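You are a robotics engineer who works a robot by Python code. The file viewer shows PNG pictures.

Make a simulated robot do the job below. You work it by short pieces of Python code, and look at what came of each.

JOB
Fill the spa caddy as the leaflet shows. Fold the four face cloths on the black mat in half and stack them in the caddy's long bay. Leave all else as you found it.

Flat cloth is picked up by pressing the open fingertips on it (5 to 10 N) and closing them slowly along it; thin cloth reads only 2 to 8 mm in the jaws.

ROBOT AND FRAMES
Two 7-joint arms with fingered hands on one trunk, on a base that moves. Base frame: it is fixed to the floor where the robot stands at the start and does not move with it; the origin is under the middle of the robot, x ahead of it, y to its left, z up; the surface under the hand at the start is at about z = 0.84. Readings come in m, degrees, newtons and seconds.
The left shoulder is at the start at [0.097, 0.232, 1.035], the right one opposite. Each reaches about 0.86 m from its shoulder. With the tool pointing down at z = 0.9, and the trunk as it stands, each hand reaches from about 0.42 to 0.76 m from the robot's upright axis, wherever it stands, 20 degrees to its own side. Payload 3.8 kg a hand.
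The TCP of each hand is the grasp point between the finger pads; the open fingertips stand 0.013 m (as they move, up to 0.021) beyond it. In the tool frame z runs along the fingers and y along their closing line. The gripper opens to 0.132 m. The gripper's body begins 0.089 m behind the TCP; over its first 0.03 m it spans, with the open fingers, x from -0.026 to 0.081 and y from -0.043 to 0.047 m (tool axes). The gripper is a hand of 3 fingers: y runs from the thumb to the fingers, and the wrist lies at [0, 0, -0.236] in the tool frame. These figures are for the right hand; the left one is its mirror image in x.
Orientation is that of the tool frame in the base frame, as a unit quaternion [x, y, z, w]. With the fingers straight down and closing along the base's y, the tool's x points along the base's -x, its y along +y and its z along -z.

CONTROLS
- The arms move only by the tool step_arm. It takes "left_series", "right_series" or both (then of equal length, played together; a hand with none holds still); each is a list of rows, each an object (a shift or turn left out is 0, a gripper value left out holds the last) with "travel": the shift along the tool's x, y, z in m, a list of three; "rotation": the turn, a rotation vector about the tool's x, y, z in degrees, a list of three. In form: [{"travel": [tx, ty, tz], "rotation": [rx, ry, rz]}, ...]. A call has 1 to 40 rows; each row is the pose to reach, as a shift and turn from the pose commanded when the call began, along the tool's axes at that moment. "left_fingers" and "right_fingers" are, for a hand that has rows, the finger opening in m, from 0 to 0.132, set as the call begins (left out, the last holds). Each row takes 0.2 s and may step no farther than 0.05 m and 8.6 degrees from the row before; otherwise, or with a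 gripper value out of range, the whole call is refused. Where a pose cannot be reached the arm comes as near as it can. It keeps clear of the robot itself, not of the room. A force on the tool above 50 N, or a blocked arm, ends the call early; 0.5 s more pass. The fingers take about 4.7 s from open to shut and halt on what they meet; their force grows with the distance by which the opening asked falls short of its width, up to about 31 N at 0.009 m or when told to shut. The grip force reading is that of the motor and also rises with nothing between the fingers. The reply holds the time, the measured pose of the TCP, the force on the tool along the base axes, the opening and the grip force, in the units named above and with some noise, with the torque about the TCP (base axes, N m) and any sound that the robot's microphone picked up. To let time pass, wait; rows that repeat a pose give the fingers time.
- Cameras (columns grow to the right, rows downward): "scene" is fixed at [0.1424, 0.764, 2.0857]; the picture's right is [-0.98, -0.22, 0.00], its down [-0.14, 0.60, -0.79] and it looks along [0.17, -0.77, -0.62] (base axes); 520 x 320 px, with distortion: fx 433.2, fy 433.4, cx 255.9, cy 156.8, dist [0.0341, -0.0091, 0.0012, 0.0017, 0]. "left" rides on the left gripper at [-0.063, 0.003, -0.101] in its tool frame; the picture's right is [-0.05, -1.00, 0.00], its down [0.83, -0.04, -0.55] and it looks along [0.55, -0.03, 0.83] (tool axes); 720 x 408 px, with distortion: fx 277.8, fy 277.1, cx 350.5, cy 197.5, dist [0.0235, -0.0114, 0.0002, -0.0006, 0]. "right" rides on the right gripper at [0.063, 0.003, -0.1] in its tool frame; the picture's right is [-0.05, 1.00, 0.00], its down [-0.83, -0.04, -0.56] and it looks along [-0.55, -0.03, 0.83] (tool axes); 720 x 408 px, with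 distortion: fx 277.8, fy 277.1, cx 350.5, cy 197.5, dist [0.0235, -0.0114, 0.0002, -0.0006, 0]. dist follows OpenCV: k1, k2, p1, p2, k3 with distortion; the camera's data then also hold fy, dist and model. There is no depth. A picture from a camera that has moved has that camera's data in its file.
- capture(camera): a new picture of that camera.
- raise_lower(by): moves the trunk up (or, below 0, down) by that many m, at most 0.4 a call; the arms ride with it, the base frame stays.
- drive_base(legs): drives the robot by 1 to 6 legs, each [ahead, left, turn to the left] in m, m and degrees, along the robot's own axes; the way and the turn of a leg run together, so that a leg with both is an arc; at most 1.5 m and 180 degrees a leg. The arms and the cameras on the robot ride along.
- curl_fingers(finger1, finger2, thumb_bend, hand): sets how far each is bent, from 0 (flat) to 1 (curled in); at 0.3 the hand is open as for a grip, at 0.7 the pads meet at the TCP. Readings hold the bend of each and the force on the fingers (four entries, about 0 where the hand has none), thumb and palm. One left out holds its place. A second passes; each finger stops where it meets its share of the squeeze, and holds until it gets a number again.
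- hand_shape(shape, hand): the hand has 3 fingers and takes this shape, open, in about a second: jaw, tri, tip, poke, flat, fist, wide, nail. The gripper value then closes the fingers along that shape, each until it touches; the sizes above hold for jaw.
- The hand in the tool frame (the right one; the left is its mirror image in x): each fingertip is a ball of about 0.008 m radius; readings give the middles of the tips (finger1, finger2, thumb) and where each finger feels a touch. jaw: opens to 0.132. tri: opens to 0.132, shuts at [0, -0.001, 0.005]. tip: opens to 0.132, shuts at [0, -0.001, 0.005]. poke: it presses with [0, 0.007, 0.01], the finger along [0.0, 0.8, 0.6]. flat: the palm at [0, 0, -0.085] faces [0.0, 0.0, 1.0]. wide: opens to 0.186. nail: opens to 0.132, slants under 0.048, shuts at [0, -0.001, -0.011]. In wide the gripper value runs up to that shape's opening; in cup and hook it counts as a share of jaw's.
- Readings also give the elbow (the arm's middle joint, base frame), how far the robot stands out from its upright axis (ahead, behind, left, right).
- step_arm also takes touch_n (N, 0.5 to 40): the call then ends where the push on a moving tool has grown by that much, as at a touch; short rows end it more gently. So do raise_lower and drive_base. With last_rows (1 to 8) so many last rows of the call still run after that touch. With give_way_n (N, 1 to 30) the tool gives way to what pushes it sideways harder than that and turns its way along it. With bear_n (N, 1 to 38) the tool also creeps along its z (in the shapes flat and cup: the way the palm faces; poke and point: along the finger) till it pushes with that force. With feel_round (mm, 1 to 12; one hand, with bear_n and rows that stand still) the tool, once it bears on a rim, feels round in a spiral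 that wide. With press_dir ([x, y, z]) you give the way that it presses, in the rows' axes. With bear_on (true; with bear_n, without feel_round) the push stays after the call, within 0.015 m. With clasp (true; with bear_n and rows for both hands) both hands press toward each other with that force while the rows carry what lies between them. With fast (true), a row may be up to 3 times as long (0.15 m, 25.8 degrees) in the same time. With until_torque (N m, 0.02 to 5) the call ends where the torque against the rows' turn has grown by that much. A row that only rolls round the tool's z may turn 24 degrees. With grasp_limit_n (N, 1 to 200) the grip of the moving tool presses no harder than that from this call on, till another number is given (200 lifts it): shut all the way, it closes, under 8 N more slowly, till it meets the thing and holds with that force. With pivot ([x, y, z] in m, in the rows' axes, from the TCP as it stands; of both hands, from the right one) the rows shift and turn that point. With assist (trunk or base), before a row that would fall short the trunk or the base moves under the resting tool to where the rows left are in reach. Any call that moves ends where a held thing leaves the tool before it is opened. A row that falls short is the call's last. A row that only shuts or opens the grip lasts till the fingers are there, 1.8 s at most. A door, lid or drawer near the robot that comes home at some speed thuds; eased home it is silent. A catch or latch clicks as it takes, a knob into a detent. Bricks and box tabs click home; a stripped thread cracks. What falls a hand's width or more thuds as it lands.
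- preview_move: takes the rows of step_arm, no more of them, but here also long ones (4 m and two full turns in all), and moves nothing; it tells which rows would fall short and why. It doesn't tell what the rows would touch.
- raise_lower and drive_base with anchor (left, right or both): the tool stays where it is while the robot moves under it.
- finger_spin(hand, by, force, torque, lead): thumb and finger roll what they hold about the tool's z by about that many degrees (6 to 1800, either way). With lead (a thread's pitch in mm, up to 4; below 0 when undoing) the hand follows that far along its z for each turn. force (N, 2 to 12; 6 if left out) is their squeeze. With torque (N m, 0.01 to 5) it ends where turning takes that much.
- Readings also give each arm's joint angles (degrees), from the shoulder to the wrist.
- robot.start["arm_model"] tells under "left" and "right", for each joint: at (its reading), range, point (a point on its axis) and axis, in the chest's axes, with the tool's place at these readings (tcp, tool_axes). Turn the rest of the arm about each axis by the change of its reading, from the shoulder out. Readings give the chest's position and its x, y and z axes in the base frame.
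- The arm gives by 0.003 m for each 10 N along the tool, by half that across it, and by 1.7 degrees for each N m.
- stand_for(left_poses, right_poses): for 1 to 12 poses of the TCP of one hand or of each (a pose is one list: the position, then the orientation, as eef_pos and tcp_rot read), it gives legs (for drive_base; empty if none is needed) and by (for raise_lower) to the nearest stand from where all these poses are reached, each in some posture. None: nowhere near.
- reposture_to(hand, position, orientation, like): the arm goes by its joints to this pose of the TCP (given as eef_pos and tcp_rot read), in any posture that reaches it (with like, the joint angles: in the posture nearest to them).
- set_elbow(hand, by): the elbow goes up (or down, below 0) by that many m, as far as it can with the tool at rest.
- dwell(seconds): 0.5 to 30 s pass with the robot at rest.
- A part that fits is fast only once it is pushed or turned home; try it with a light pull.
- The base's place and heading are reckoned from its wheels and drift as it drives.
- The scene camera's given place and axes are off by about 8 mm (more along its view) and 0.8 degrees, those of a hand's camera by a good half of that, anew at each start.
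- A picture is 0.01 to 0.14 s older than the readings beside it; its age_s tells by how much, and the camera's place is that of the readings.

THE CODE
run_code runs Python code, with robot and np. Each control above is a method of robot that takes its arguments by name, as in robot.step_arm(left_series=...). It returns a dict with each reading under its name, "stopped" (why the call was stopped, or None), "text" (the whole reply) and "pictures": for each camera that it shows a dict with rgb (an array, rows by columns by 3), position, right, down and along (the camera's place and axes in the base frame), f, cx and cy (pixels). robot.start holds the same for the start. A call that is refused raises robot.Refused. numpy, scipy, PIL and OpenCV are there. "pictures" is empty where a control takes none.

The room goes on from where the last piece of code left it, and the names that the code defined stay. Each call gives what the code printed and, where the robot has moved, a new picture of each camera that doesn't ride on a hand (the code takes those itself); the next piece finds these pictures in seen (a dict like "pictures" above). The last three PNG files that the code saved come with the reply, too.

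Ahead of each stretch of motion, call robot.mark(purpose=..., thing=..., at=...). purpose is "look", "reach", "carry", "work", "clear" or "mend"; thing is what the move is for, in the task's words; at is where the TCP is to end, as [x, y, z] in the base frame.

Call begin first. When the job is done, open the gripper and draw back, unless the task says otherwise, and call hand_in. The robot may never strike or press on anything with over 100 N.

Request:
begin()

```text
The code runs in /workdir/runs/start0.
time: 0.0
left_eef_pos: [0.3694, -0.051, 1.0139]
left_tcp_rot: [-0.002, 1.0, 0.001, -0.003]
left_contact_force: [0.0, 0.0, 0.0]
left_wrist_torque: [0.0, 0.0, 0.0]
left_finger_gap: 0.1319
left_grasp_force: 0.0
left_shape: jaw
left_bend: [0.3, 0.3, 0.3]
left_finger forces: [0.1, 0.1, 0.0, 0.0, 0.0, 0.0]
left_fingertips: [[-0.0116, 0.0741, 0.0051], [0.0122, 0.0742, 0.0049], [-0.0001, -0.0749, 0.0039]]
left_joint angles: [148.4, 39.2, -71.8, 98.8, -58.7, 97.1, 6.2]
left_elbow: [0.3759, 0.2431, 1.198]
right_eef_pos: [0.364, -0.4898, 1.0186]
right_tcp_rot: [-0.001, 1.0, 0.001, 0.005]
right_contact_force: [0.0, 0.0, 0.0]
right_wrist_torque: [0.0, 0.0, 0.0]
right_finger_gap: 0.1319
right_grasp_force: 0.1
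right_shape: jaw
right_bend: [0.3, 0.3, 0.3]
right_finger forces: [0.0, 0.0, 0.1, 0.1, 0.0, 0.0]
right_fingertips: [[0.0129, 0.0737, 0.0052], [-0.0122, 0.0745, 0.0047], [0.0002, -0.0757, 0.0037]]
right_joint angles: [-53.3, 101.4, 113.0, 97.2, 109.3, -115.0, -71.7]
right_elbow: [0.1018, -0.5478, 1.1182]
trunk travel left (down, up): [-0.32, 0.162]
robot x, y, heading: [-0.0017, 0.0011, -0.0]
stands out: [0.46, 0.28, 0.31, 0.61]
chest position: [0.0518, 0.0, 1.0202]
chest axes: [[0.8547, 0.0, -0.5191], [0.0, 1.0, 0.0], [0.5191, 0.0, 0.8547]]
at 0 s; pictures: scene
```

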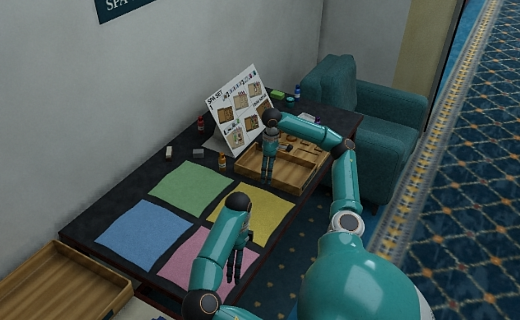

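```python
from PIL import Image
import cv2, json
print(robot.start.keys())
print(json.dumps(robot.start['arm_model'],default=str)[:3000])
def save(p,name,s=2):
    im=Image.fromarray(p['rgb']); im=im.resize((im.width*s,im.height*s),Image.LANCZOS); im.save(name)
P={}
for c in ['scene','left','right']:
    r=robot.capture(camera=c)
    P[c]=r['pictures'][c]
    print({k:v for k,v in P[c].items() if k!='rgb'})
    save(P[c],c+'.png',3 if c=='scene' else 2)
```

```text
dict_keys(['stopped', 'text', 'time', 'left_eef_pos', 'left_tcp_rot', 'left_contact_force', 'left_wrist_torque', 'left_finger_gap', 'left_grasp_force', 'left_shape', 'left_bend', 'left_finger forces', 'left_fingertips', 'left_joint angles', 'left_elbow', 'right_eef_pos', 'right_tcp_rot', 'right_contact_force', 'right_wrist_torque', 'right_finger_gap', 'right_grasp_force', 'right_shape', 'right_bend', 'right_finger forces', 'right_fingertips', 'right_joint angles', 'right_elbow', 'trunk travel left (down, up)', 'robot x, y, heading', 'stands out', 'chest position', 'chest axes', 'pictures', 'arm_model'])
{"left": {"at": [148.38, 39.23, -71.76, 98.83, -58.67, 97.14, 6.22], "range": [[-66.0, 170.0], [-23.0, 147.0], [-147.0, 147.0], [2.0, 144.0], [-164.0, 164.0], [-115.0, 115.0], [-172.0, 172.0]], "point": [[0.02, 0.1739, 0.0], [0.0307, 0.2317, 0.0361], [0.0777, 0.2439, 0.1197], [0.185, 0.2432, 0.3205], [0.1842, 0.1484, 0.3515], [0.1532, -0.0513, 0.362], [0.1816, -0.0512, 0.3148]], "axis": [[0.0, -0.9553, -0.2955], [-0.8516, -0.1549, 0.5008], [-0.4859, -0.1253, -0.865], [0.8704, -0.1596, -0.4658], [0.1533, 0.9868, -0.0516], [0.8523, -0.1056, 0.5123], [-0.5153, -0.0011, 0.857]], "slides": [false, false, false, false, false, false, false], "tcp": [0.275, -0.0511, 0.1594], "tool_axes": [[-0.857, -0.0027, -0.5153], [-0.0029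, 1.0, -0.0005], [0.5153, 0.0011, -0.857]]}, "right": {"at": [-53.29, 101.44, 113.0, 97.24, 109.34, -115.0, -71.65], "range": [[-66.0, 170.0], [-23.0, 147.0], [-147.0, 147.0], [2.0, 144.0], [-164.0, 164.0], [-115.0, 115.0], [-172.0, 172.0]], "point": [[0.02, -0.1739, 0.0], [0.0037, -0.2405, 0.0078], [-0.0041, -0.3341, 0.0307], [-0.0074, -0.5477, 0.1093], [0.0403, -0.5482, 0.1969], [0.1429, -0.4901, 0.3614], [0.1719, -0.4901, 0.3147]], "axis": [[0.0, -0.9553, 0.2955], [-0.5978, 0.2369, 0.7658], [-0.0803, -0.9682, 0.2368], [-0.8619, 0.1868, 0.4714], [0.5067, 0.287, 0.8129], [0.2698, -0.9484, 0.1667], [0.5279, 0.0009, -0.8493]], "slides": [false, false, false, false, false, false, false], "tcp": [0.2677, -0.4899, 0.1606], "tool_axes": [[-0.8493, -0.0025, -0.5279], [-0.0026, 1.0, -0.0005], [0.5279, 0.0009, -0.8493]]}}
{'position': array([0.1424, 0.764 , 2.0857]), 'right': array([-0.9753, -0.221 ,  0.    ]), 'down': array([-0.1361,  0.6007, -0.7878]), 'along': array([ 0.1741, -0.7683, -0.6159]), 'f': 433.2, 'cx': 255.9, 'cy': 156.8, 'fy': 433.4, 'dist': array([ 0.0341, -0.0091,  0.0012,  0.0017,  0.    ]), 'model': 'radial', 'age_s': 0.041}
{'position': array([ 0.4323, -0.0491,  1.113 ]), 'right': array([ 5.650e-02, -9.984e-01,  2.000e-04]), 'down': array([-0.8284, -0.0468,  0.5582]), 'along': array([-0.5572, -0.0317, -0.8297]), 'f': 277.8, 'cx': 350.5, 'cy': 197.5, 'fy': 277.1, 'dist': array([ 0.0235, -0.0114,  0.0002, -0.0006,  0.    ]), 'model': 'radial', 'age_s': 0.036}
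{'position': array([ 0.3005, -0.4878,  1.1188]), 'right': array([4.750e-02, 9.989e-01, 2.000e-04]), 'down': array([ 0.8244, -0.0393,  0.5645]), 'along': array([ 0.5639, -0.0267, -0.8254]), 'f': 277.8, 'cx': 350.5, 'cy': 197.5, 'fy': 277.1, 'dist': array([ 0.0235, -0.0114,  0.0002, -0.0006,  0.    ]), 'model': 'radial', 'age_s': 0.034}
at 0 s; pictures: scene.png, left.png, right.png
```

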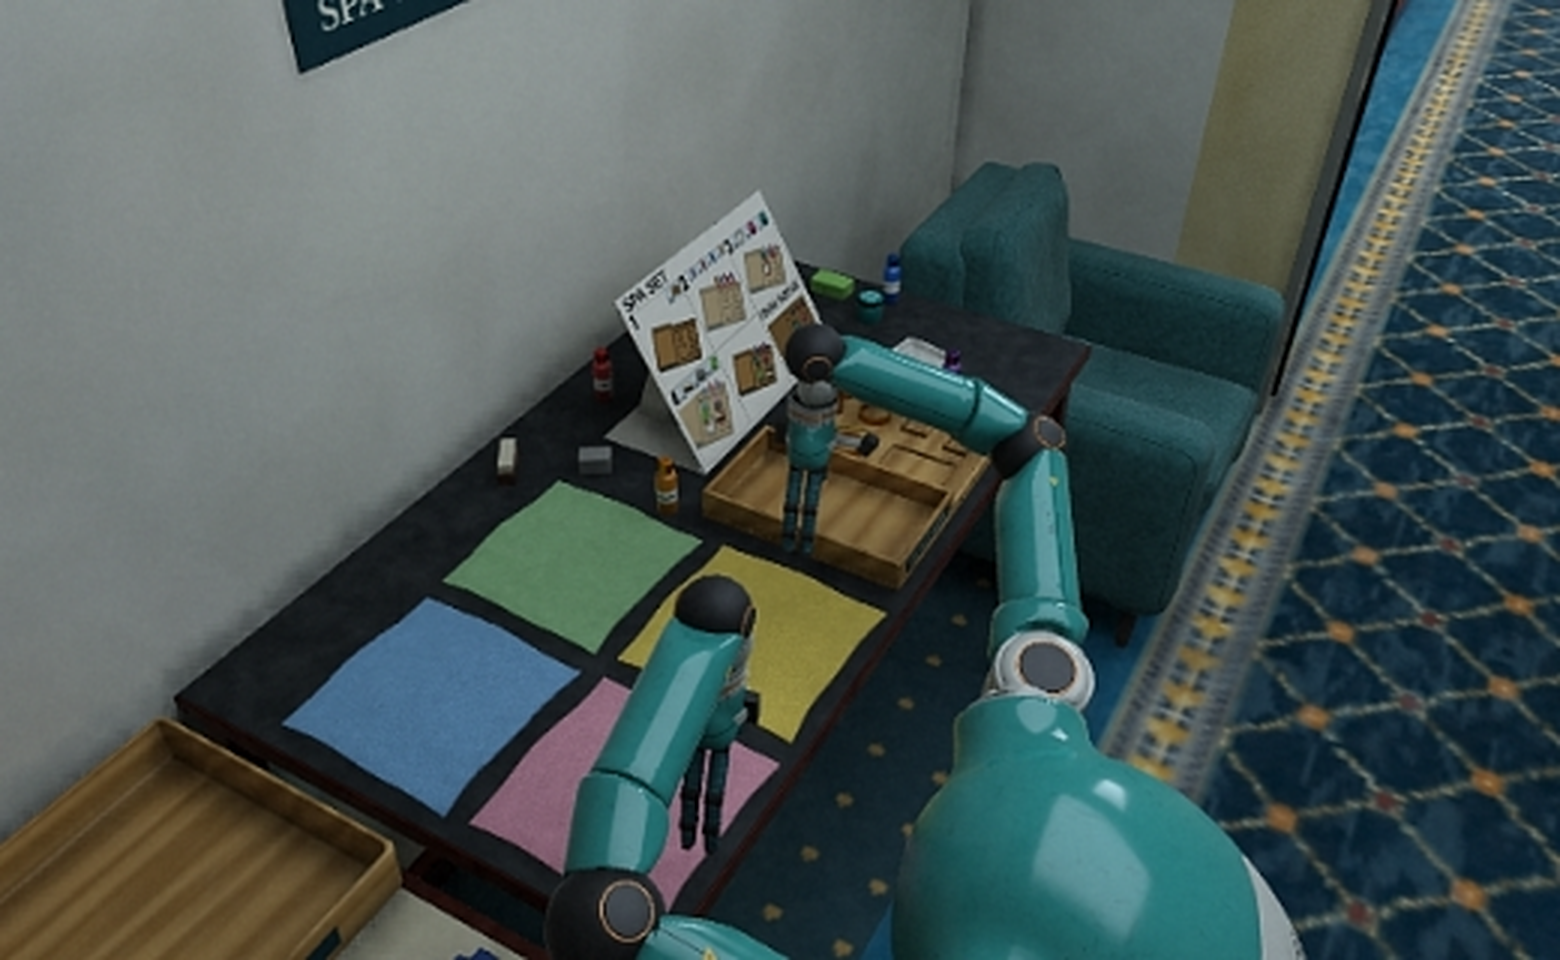

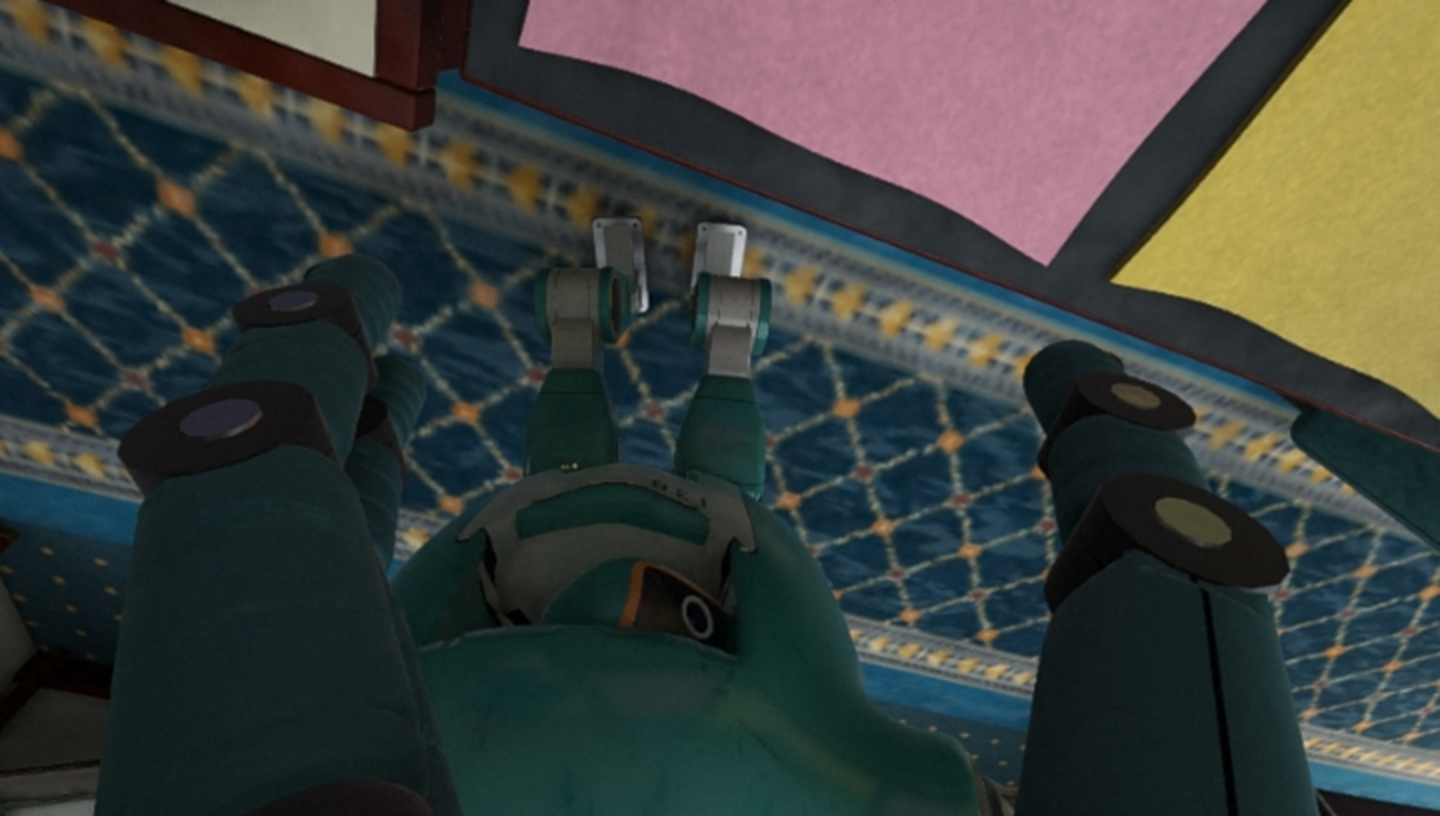

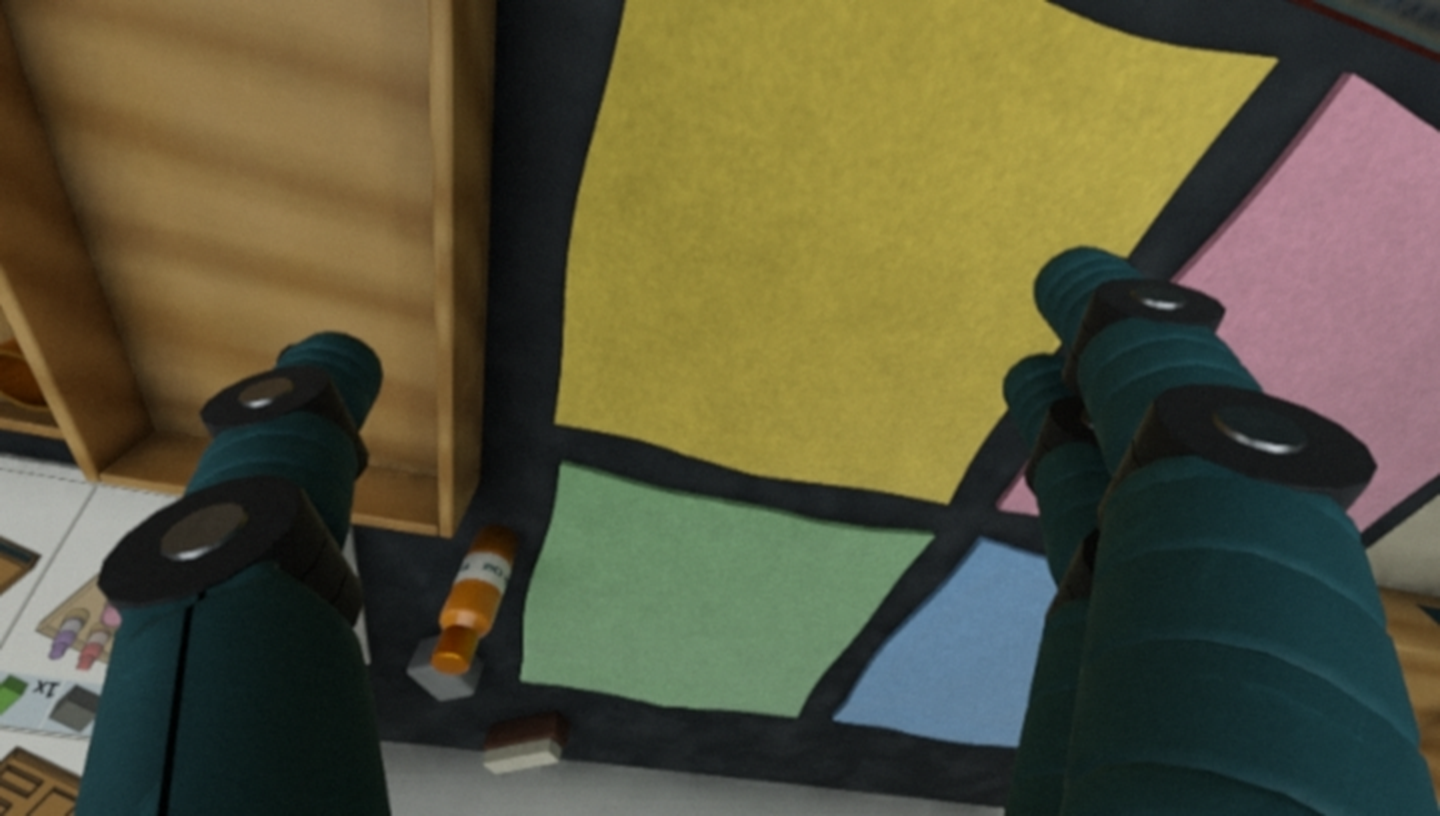

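```python
from scipy.spatial.transform import Rotation as Rot, Slerp
def K(p): return np.array([[p['f'],0,p['cx']],[0,p['fy'],p['cy']],[0,0,1.]])
def Rc(p): return np.array([p['right'],p['down'],p['along']])
def ray(p,u,v):
    n=cv2.undistortPoints(np.array([[[u,v]]],float),K(p),np.array(p['dist'],float))[0,0]
    d=Rc(p).T@np.array([n[0],n[1],1.]); return d/np.linalg.norm(d)
def bp(p,u,v,z):
    d=ray(p,u,v); o=np.array(p['position']); return o+d*(z-o[2])/d[2]
def proj(p,X):
    X=np.atleast_2d(np.array(X,float)); c=(X-p['position'])@Rc(p).T
    x=c[:,0]/c[:,2]; y=c[:,1]/c[:,2]; k1,k2,p1,p2,k3=p['dist']; r2=x*x+y*y
    f=1+k1*r2+k2*r2*r2
    xd=x*f+2*p1*x*y+p2*(r2+2*x*x); yd=y*f+p1*(r2+2*y*y)+2*p2*x*y
    uv=np.stack([xd*p['f']+p['cx'],yd*p['fy']+p['cy']],1)
    uv[(c[:,2]<=0.01)|(r2>3.5)]=-1e4
    return uv
def tri(obs):
    A=np.zeros((3,3));b=np.zeros(3)
    for p,u,v in obs:
        d=ray(p,u,v);M=np.eye(3)-np.outer(d,d);A+=M;b+=M@np.array(p['position'])
    X=np.linalg.solve(A,b)
    return X,[np.round(proj(p,X)[0]-[u,v],1) for p,u,v in obs]
from PIL import ImageDraw
def top(p,z,xr,yr,res=0.001,name=None,grid=0.1):
    xs=np.arange(xr[1],xr[0],-res); ys=np.arange(yr[1],yr[0],-res)
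    X,Y=np.meshgrid(xs,ys,indexing='ij')
    uv=proj(p,np.stack([X.ravel(),Y.ravel(),np.full(X.size,z)],1)).reshape(X.shape+(2,)).astype(np.float32)
    im=cv2.remap(p['rgb'],uv[...,0],uv[...,1],cv2.INTER_CUBIC)
    if name:
        I=Image.fromarray(im);d=ImageDraw.Draw(I)
        for x in np.arange(np.ceil(xr[0]/grid)*grid,xr[1],grid):
            r=(xr[1]-x)/res; d.line([(0,r),(12,r)],fill=(255,255,0)); d.text((14,r-5),'%.2f'%x,fill=(255,255,0))
            for y in np.arange(np.ceil(yr[0]/grid)*grid,yr[1],grid):
                c=(yr[1]-y)/res; d.line([(c-3,r),(c+3,r)],fill=(255,0,0)); d.line([(c,r-3),(c,r+3)],fill=(255,0,0))
        for y in np.arange(np.ceil(yr[0]/grid)*grid,yr[1],grid):
            c=(yr[1]-y)/res; d.text((c-12,2),'%.2f'%y,fill=(255,255,0))
        I.save(name)
    return im
S0=P['scene'];R0=P['right'];L0=P['left']
print(tri([(S0,723/3,546/3),(R0,556/2,423/2)]))
print(tri([(S0,618/3,658/3),(R0,950/2,502/2)]))
print(tri([(S0,790/3,742/3),(R0,1277/2,60/2),(L0,1110/2,281/2)]))
print(tri([(S0,780/3,765/3),(R0,1352/2,73/2),(L0,1047/2,266/2)]))
print(tri([(R0,1277/2,60/2),(L0,1110/2,281/2)]))
print(tri([(R0,1352/2,73/2),(L0,1047/2,266/2)]))
top(S0,0.84,(0,1.2),(-1.4,0.4),0.00125,'top.png')
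im=Image.fromarray(S0['rgb']).crop((190,55,370,200)).resize((1440,1160),Image.BICUBIC); im.save('crop.png')
```

```text
(array([ 0.51198167, -0.59125754,  0.84397421]), [array([0.8, 1.2]), array([-2. ,  4.5])])
(array([ 0.58482857, -0.33642853,  0.85505264]), [array([1.3, 1.6]), array([-1.7,  5.7])])
(array([ 0.33687857, -0.25479885,  0.85540943]), [array([2.4, 0.7]), array([-4.4, 13.2]), array([0.3, 0.7])])
(array([ 0.34232183, -0.22029557,  0.85443932]), [array([2.3, 0.4]), array([-4.9, 12.1]), array([-1.3,  0.7])])
(array([ 0.33196653, -0.25549756,  0.85281768]), [array([-4.9,  6.2]), array([-2.9,  4.4])])
(array([ 0.33782321, -0.22158969,  0.85282786]), [array([-5.2,  6. ]), array([-2.7,  4.5])])
at 0 s; pictures: top.png, crop.png
```

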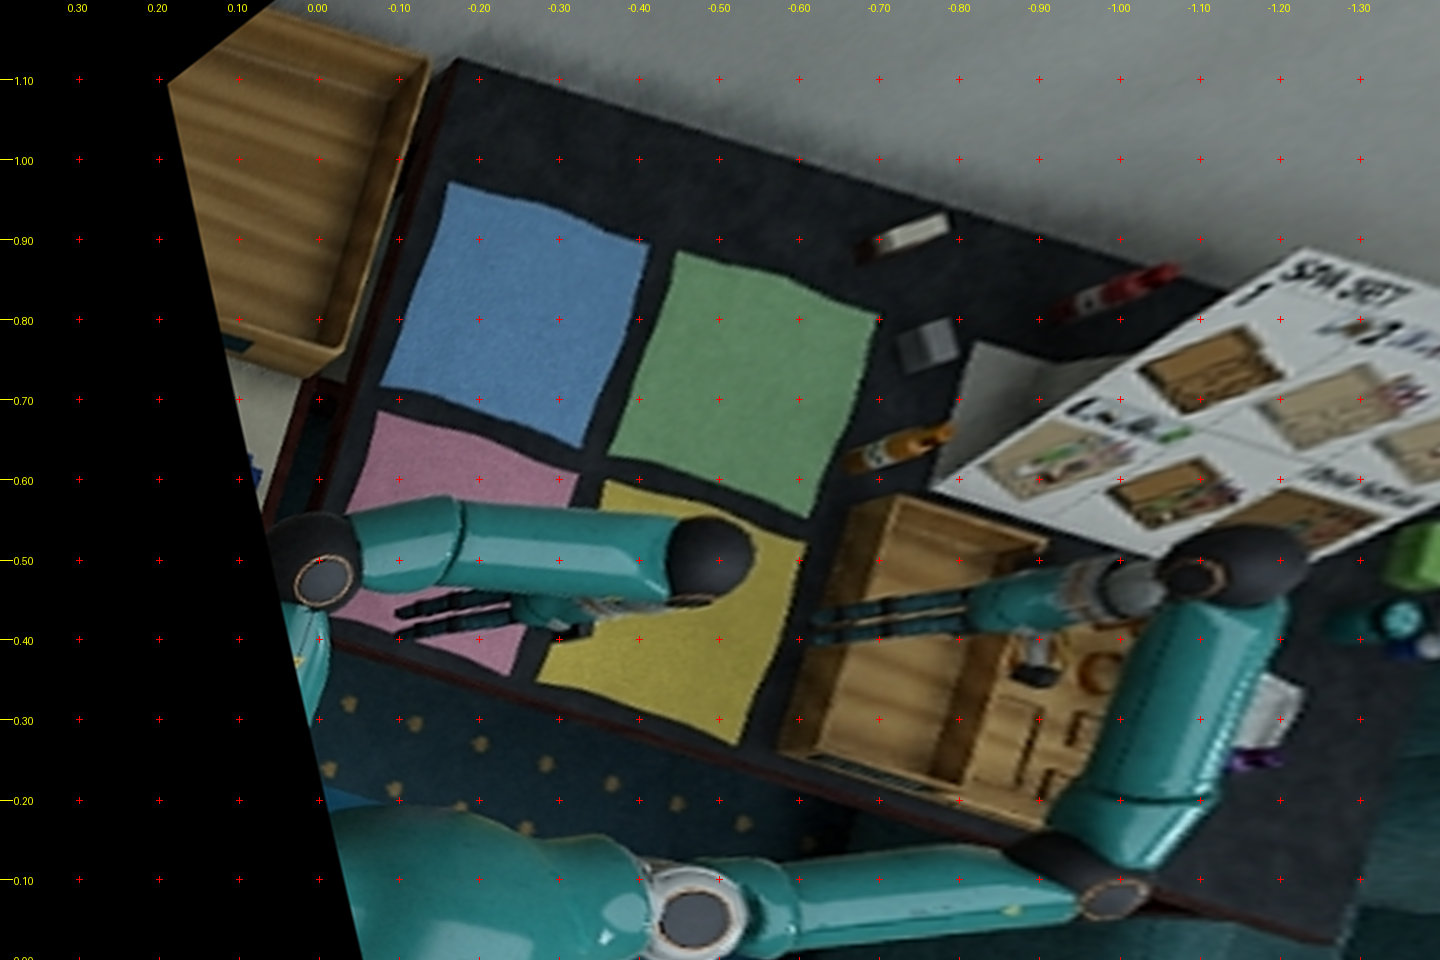

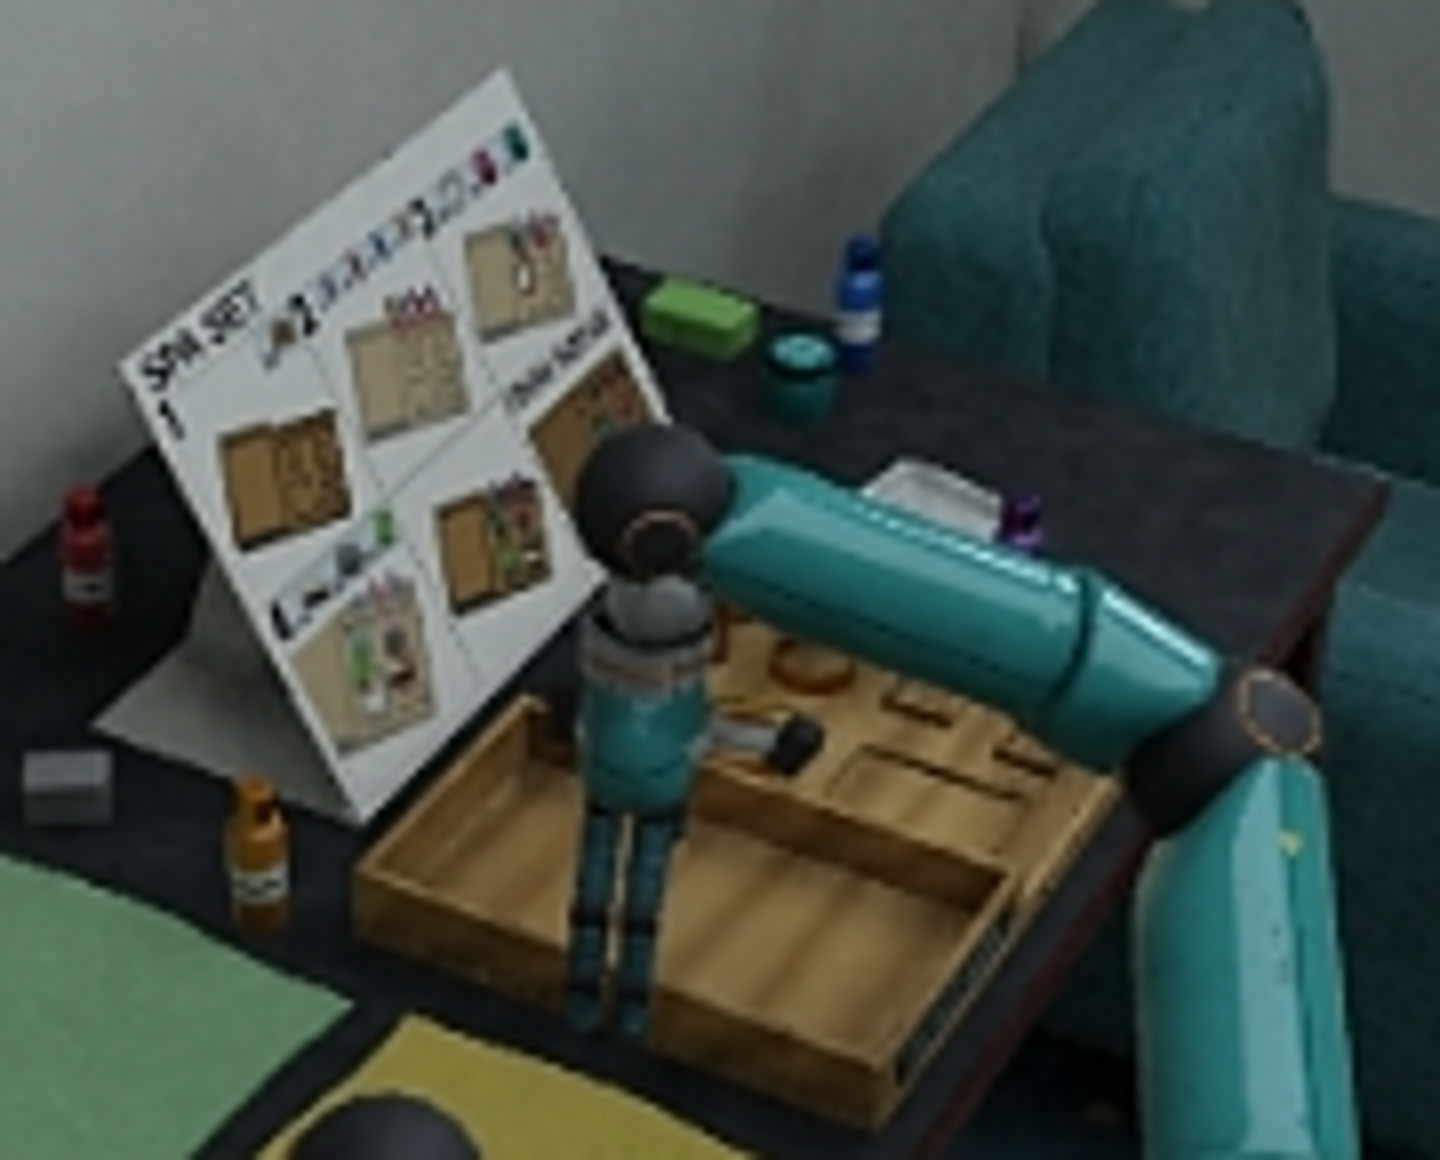

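```python
TH=np.radians(-16.6)
RT=Rot.from_euler('z',TH).as_matrix()   # table axes (u,v,z) in base frame
def B(u,v=None,z=None):
    a=np.array(u,float) if v is None else np.array([u,v,z],float)
    return RT@a
def T(x): return RT.T@np.array(x,float)
def topT(p,z,ur,vr,res=0.001,name=None,grid=0.1):
    q=dict(p)
    for k in ['position','right','down','along']: q[k]=T(p[k])
    return top(q,z,ur,vr,res,name,grid)
np.set_printoptions(precision=4,suppress=True,linewidth=160)
for n,(a,b,z) in dict(chairfoot=(1125,640,0),chairarm=(1215,440,0.62),tablecorner=(1090,348,.84),orange=(667,512,.84),pumice=(595,472,.84),brush=(507,480,.84),red=(603,400,.84),soap=(832,295,.84),jar=(871,318,.84),blue=(892,300,.84),leafBL=(705,472,.84),leafbase=(607,437,.84),cadFL=(897,588,.84),cadRL=(703,515,.84),tblRL=(176,700,.84)).items():
    print(n,T(bp(S0,a/3,b/3,z)))
# leaflet top-left assuming same v as the bottom-left
bl=T(bp(S0,705/3,472/3,.84)); d=T(ray(S0,615/3,301/3)); o=T(S0['position']); tl=o+d*(bl[1]-o[1])/d[1]; print('TL',tl)
d=T(ray(S0,759/3,190/3)); print('TR',o+d*(tl[2]-o[2])/d[2])
AM=robot.start['arm_model']
def fk(hand,q):
    m=AM[hand]; Rm=np.eye(3); t=np.zeros(3); pts=[];axs=[]
    for i in range(7):
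        a=np.array(m['axis'][i]);a=a/np.linalg.norm(a); c=np.array(m['point'][i])
        pts.append(Rm@c+t); axs.append(Rm@a)
        Ri=Rot.from_rotvec(a*np.radians(q[i]-m['at'][i])).as_matrix()
        t=Rm@(c-Ri@c)+t; Rm=Rm@Ri
    return Rm@np.array(m['tcp'])+t, Rm@np.array(m['tool_axes']).T, np.array(pts),np.array(axs)
st=robot.start
for h in ['left','right']:
    p,Rm,pts,_=fk(h,st[h+'_joint angles']); C=np.array(st['chest axes']).T
    print(C@p+st['chest position'], Rot.from_matrix(C@Rm).as_quat(), (C@pts.T).T+st['chest position'])
topT(S0,0.84,(0.2,1.25),(-1.35,0.3),0.00125,'top.png')
```

```text
chairfoot [ 0.2339 -1.4085  0.    ]
chairarm [ 0.1515 -1.354   0.62  ]
tablecorner [ 0.3764 -1.1999  0.84  ]
orange [ 0.7813 -0.454   0.84  ]
pumice [ 0.9315 -0.4807  0.84  ]
brush [ 1.0381 -0.3979  0.84  ]
red [ 1.0334 -0.6472  0.84  ]
soap [ 0.8568 -1.1413  0.84  ]
jar [ 0.7569 -1.1028  0.84  ]
blue [ 0.7507 -1.1798  0.84  ]
leafBL [ 0.7825 -0.5644  0.84  ]
leafbase [ 0.9678 -0.565   0.84  ]
cadFL [ 0.4122 -0.4724  0.84  ]
cadRL [ 0.7308 -0.4744  0.84  ]
tblRL [1.1212 0.1607 0.84  ]
TL [ 0.9288 -0.5644  1.1035]
TR [ 0.925  -0.9859  1.1035]
[ 0.3697 -0.0514  1.0136] [-0.0013  1.      0.0004 -0.002 ] [[ 0.0689  0.1739  1.0098]
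 [ 0.0968  0.2317  1.0351]
 [ 0.1803  0.2438  1.0822]
 [ 0.3763  0.243   1.1982]
 [ 0.3917  0.1482  1.225 ]
 [ 0.3707 -0.0515  1.25  ]
 [ 0.3705 -0.0514  1.1949]]
[ 0.3639 -0.4904  1.0185] [-0.0009  1.      0.0003  0.0053] [[ 0.0689 -0.1739  1.0098]
 [ 0.059  -0.2405  1.0249]
 [ 0.0642 -0.3341  1.0486]
 [ 0.102  -0.5477  1.1174]
 [ 0.1882 -0.5484  1.1676]
 [ 0.3614 -0.4905  1.255 ]
 [ 0.3619 -0.4905  1.2   ]]
at 0 s; pictures: top.png
```

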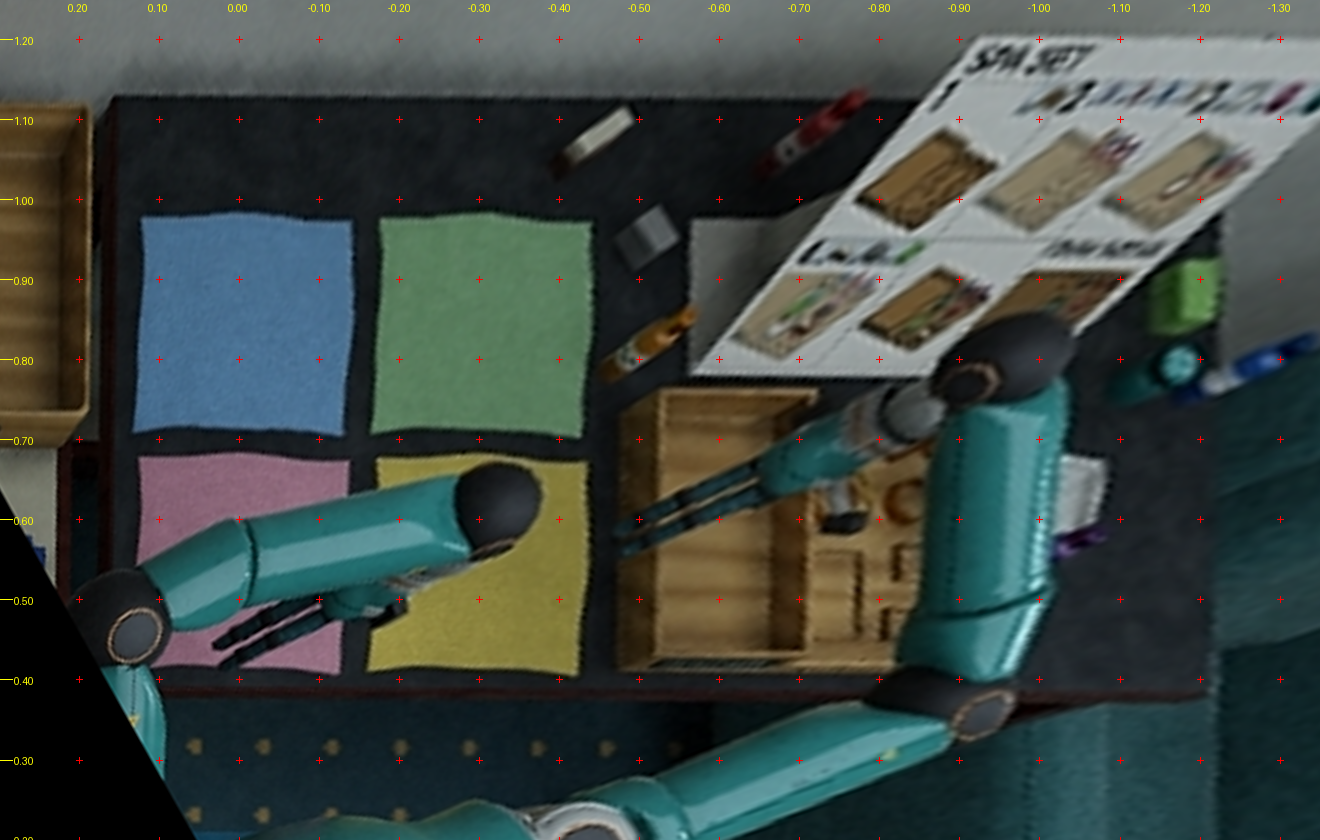

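```python
LAST=dict(robot.start)
def upd(r):
    LAST.update({k:v for k,v in r.items() if k!='pictures'}); return r
def pose(h): return np.array(LAST[h+'_eef_pos'],float), Rot.from_quat(LAST[h+'_tcp_rot']).as_matrix()
R_DOWN=np.diag([-1.,1,-1])
def ori(yaw=0,tilt=0,tdir=0):
    """table-frame: tool down, closing line (tool y) at v turned by yaw; then fingers lean by tilt toward azimuth tdir. returns base-frame matrix"""
    ax=np.array([np.sin(np.radians(tdir)),-np.cos(np.radians(tdir)),0])
    return RT@Rot.from_rotvec(ax*np.radians(tilt)).as_matrix()@Rot.from_euler('z',yaw,degrees=True).as_matrix()@R_DOWN
def P7(p,R): return [float(x) for x in list(p)+list(Rot.from_matrix(R).as_quat())]
def rows_from(h,poses,start=None):
    p0,R0_=start if start is not None else pose(h)
    return [dict(travel=[float(x) for x in R0_.T@(p-p0)],rotation=[float(x) for x in Rot.from_matrix(R0_.T@R).as_rotvec(degrees=True)]) for p,R in poses]
print(ori(0,30,0).T@RT)
for nm,ps in dict(right=[P7(B(.75,-1.18,.92),ori(0)),P7(B(.86,-1.14,.86),ori(0)),P7(B(.69,-.8,.93),ori(0)),P7(B(.47,-.72,.88),ori(0))],
                  right2=[P7(B(.75,-1.18,.92),ori(180)),P7(B(.86,-1.14,.86),ori(180)),P7(B(.69,-.8,.93),ori(180)),P7(B(.47,-.72,.88),ori(180))]).items():
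    r=robot.stand_for(right_poses=ps); print(nm,r['text'])
r=robot.stand_for(left_poses=[P7(B(1.04,-.4,.86),ori(0))]); print(r['text'])
r=robot.stand_for(left_poses=[P7(B(1.04,-.4,.86),ori(0,40,0))]); print(r['text'])
r=robot.preview_move(right_series=rows_from('right',[(B(.62,-.775,1.05),ori(0,35,0))])); print(r['text'])
r=robot.preview_move(left_series=rows_from('left',[(B(.9,0.1,.86),ori(0,0,0))])); print(r['text'])
```

```text
[[-0.866 -0.    -0.5  ]
 [ 0.     1.     0.   ]
 [ 0.5    0.    -0.866]]
right legs: [[0.0, -0.9, 0.0]]
by: 0.1
right2 legs: [[0.0, -0.9, 0.0]]
by: 0.1
legs: [[0.15, -0.375, 0.0], [0.0, 0.0, -90.0]]
by: 0.1
legs: [[0.15, -0.375, 0.0], [0.0, 0.0, -60.0]]
by: 0.1
right hand would fall short: row 1 (row 1: the arm is stretched; short by 0.116 m and 10.0 degrees; no clear posture reaches the last pose from here; it does with the base 0.0 m ahead and -0.2 to the left; with assist the robot looks for a place from which the rows are in reach)
right fingertips at the last pose, as now bent (base frame): [[0.387, -0.847, 1.04], [0.406, -0.853, 1.053], [0.354, -0.992, 1.047]]
left hand would fall short: row 1 (row 1: the arm is stretched; short by 0.307 m and 9.0 degrees; no clear posture reaches the last pose from here; it does with the base 0.45 m ahead and 0.0 to the left; with assist the robot looks for a place from which the rows are in reach)
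left fingertips at the last pose, as now bent (base frame): [[0.924, -0.095, 0.856], [0.901, -0.088, 0.856], [0.87, -0.234, 0.857]]
at 0 s; pictures: scene
```

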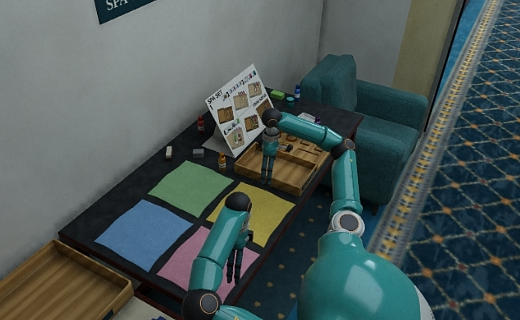

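```python
def base():
    x,y,h=LAST['robot x, y, heading']; return np.array([x,y]),h
def twist(d,dth):
    a=np.radians(dth)
    if abs(a)<1e-6: return [float(d[0]),float(d[1]),0.]
    V=np.array([[np.sin(a),-(1-np.cos(a))],[1-np.cos(a),np.sin(a)]])/a
    t=np.linalg.solve(V,d); return [float(t[0]),float(t[1]),float(dth)]
def legs_to(pts):
    p,h=base(); out=[]
    for u,v,hd in pts:
        q=B(u,v,0)[:2]; H=hd+np.degrees(TH); a=np.radians(h)
        d=np.array([[np.cos(a),np.sin(a)],[-np.sin(a),np.cos(a)]])@(q-p)
        out.append(twist(d,H-h)); p,h=q,H
    return out
def info(hs=('left','right')):
    p,h=base(); print('t',LAST['time'],'baseT',T([p[0],p[1],0])[:2],round(h-np.degrees(TH),1),'stopped',LAST['stopped'])
    for h in hs:
        p,R=pose(h); print(h,'T',T(p),'z',T(R[:,2]).round(2),'y',T(R[:,1]).round(2),'gap',LAST[h+'_finger_gap'],'gf',LAST[h+'_grasp_force'],'F',LAST[h+'_contact_force'],'q',LAST[h+'_joint angles'])
robot.mark(purpose='look',thing='leaflet',at=list(B(.494,-1.19,1.12)))
upd(robot.raise_lower(by=0.1)); print(LAST['text'])
lg=legs_to([(0.045,-0.25,0),(0.12,-0.70,0)]); print(lg)
upd(robot.drive_base(legs=lg)); print(LAST['text']); info()
def cap(c,name=None,s=2):
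    r=robot.capture(camera=c); p=r['pictures'][c]
    if name: save(p,name,s)
    return p
R1=cap('right','right.png'); L1=cap('left','left.png'); S1=cap('scene','scene.png',3)
```

```text
time: 1.8
left_eef_pos: [0.3703, -0.0509, 1.1123]
left_tcp_rot: [-0.001, 1.0, 0.002, -0.003]
left_contact_force: [-0.1, 0.2, 0.0]
left_wrist_torque: [-0.03, -0.02, 0.02]
left_finger_gap: 0.1319
left_grasp_force: 0.1
left_shape: jaw
left_bend: [0.3, 0.3, 0.3]
left_finger forces: [0.1, 0.1, 0.0, 0.0, 0.0, 0.0]
left_fingertips: [[-0.0116, 0.0741, 0.0051], [0.0122, 0.0742, 0.0049], [-0.0001, -0.0749, 0.0039]]
left_joint angles: [128.5, 33.3, -60.0, 94.6, -67.4, 105.8, 5.8]
left_elbow: [0.3719, 0.233, 1.2579]
right_eef_pos: [0.3647, -0.4898, 1.1175]
right_tcp_rot: [-0.002, 1.0, -0.001, 0.005]
right_contact_force: [-0.3, 0.1, 0.0]
right_wrist_torque: [-0.03, -0.04, -0.01]
right_finger_gap: 0.1319
right_grasp_force: 0.1
right_shape: jaw
right_bend: [0.3, 0.3, 0.3]
right_finger forces: [0.0, 0.0, 0.1, 0.0, 0.0, 0.0]
right_fingertips: [[0.0129, 0.0737, 0.0052], [-0.0122, 0.0745, 0.0047], [0.0002, -0.0757, 0.0037]]
right_joint angles: [-27.3, 107.6, 75.3, 92.8, 109.0, -113.6, -72.9]
right_elbow: [0.0981, -0.5429, 1.2229]
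trunk travel left (down, up): [-0.42, 0.062]
robot x, y, heading: [-0.0016, 0.0011, -0.0]
stands out: [0.46, 0.28, 0.31, 0.61]
chest position: [0.0263, -0.0002, 1.1222]
chest axes: [[0.934, 0.0001, -0.3573], [-0.0001, 1.0, 0.0001], [0.3573, -0.0001, 0.934]]
[[0.010217341175674891, -0.2556281104503274, -16.6], [0.07500000000000004, -0.45, 0.0]]
time: 9.0
left_eef_pos: [0.25, -0.8832, 1.1137]
left_tcp_rot: [0.144, 0.99, 0.002, -0.001]
left_contact_force: [0.0, -0.2, 0.1]
left_wrist_torque: [0.03, 0.0, 0.0]
left_finger_gap: 0.1319
left_grasp_force: 0.1
left_shape: jaw
left_bend: [0.3, 0.3, 0.3]
left_finger forces: [0.0, 0.1, 0.1, 0.0, 0.0, 0.0]
left_fingertips: [[-0.0116, 0.0741, 0.0051], [0.0122, 0.0742, 0.0049], [-0.0001, -0.0749, 0.0039]]
left_joint angles: [128.7, 33.3, -59.9, 94.6, -67.3, 105.8, 5.8]
left_elbow: [0.3331, -0.6109, 1.2589]
right_eef_pos: [0.1191, -1.3018, 1.1182]
right_tcp_rot: [0.144, 0.99, -0.002, 0.005]
right_contact_force: [-0.1, 0.2, 0.2]
right_wrist_torque: [-0.04, -0.03, 0.0]
right_finger_gap: 0.1319
right_grasp_force: 0.0
right_shape: jaw
right_bend: [0.3, 0.3, 0.3]
right_finger forces: [0.0, 0.1, 0.0, 0.0, 0.1, 0.1]
right_fingertips: [[0.0129, 0.0737, 0.0052], [-0.0122, 0.0745, 0.0047], [0.0002, -0.0757, 0.0037]]
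right_joint angles: [-27.3, 107.7, 75.5, 92.7, 109.0, -113.7, -72.8]
right_elbow: [-0.1509, -1.2769, 1.2239]
trunk travel left (down, up): [-0.42, 0.062]
robot x, y, heading: [-0.0879, -0.7319, -16.4]
stands out: [0.46, 0.28, 0.31, 0.61]
chest position: [-0.0649, -0.7358, 1.1222]
chest axes: [[0.8949, -0.2674, -0.3573], [0.2863, 0.9581, 0.0001], [0.3423, -0.1024, 0.934]]
t 9.0 baseT [ 0.1249 -0.7265] 0.2 stopped None
left T [ 0.4919 -0.775   1.1137] z [-0.  0. -1.] y [-0.  1.  0.] gap 0.1319 gf 0.1 F [0.0, -0.2, 0.1] q [128.7, 33.3, -59.9, 94.6, -67.3, 105.8, 5.8]
right T [ 0.486  -1.2135  1.1182] z [ 0.01 -0.   -1.  ] y [-0.  1. -0.] gap 0.1319 gf 0.0 F [-0.1, 0.2, 0.2] q [-27.3, 107.7, 75.5, 92.7, 109.0, -113.7, -72.8]
at 9 s; pictures: scene, right.png, left.png, scene.png
```

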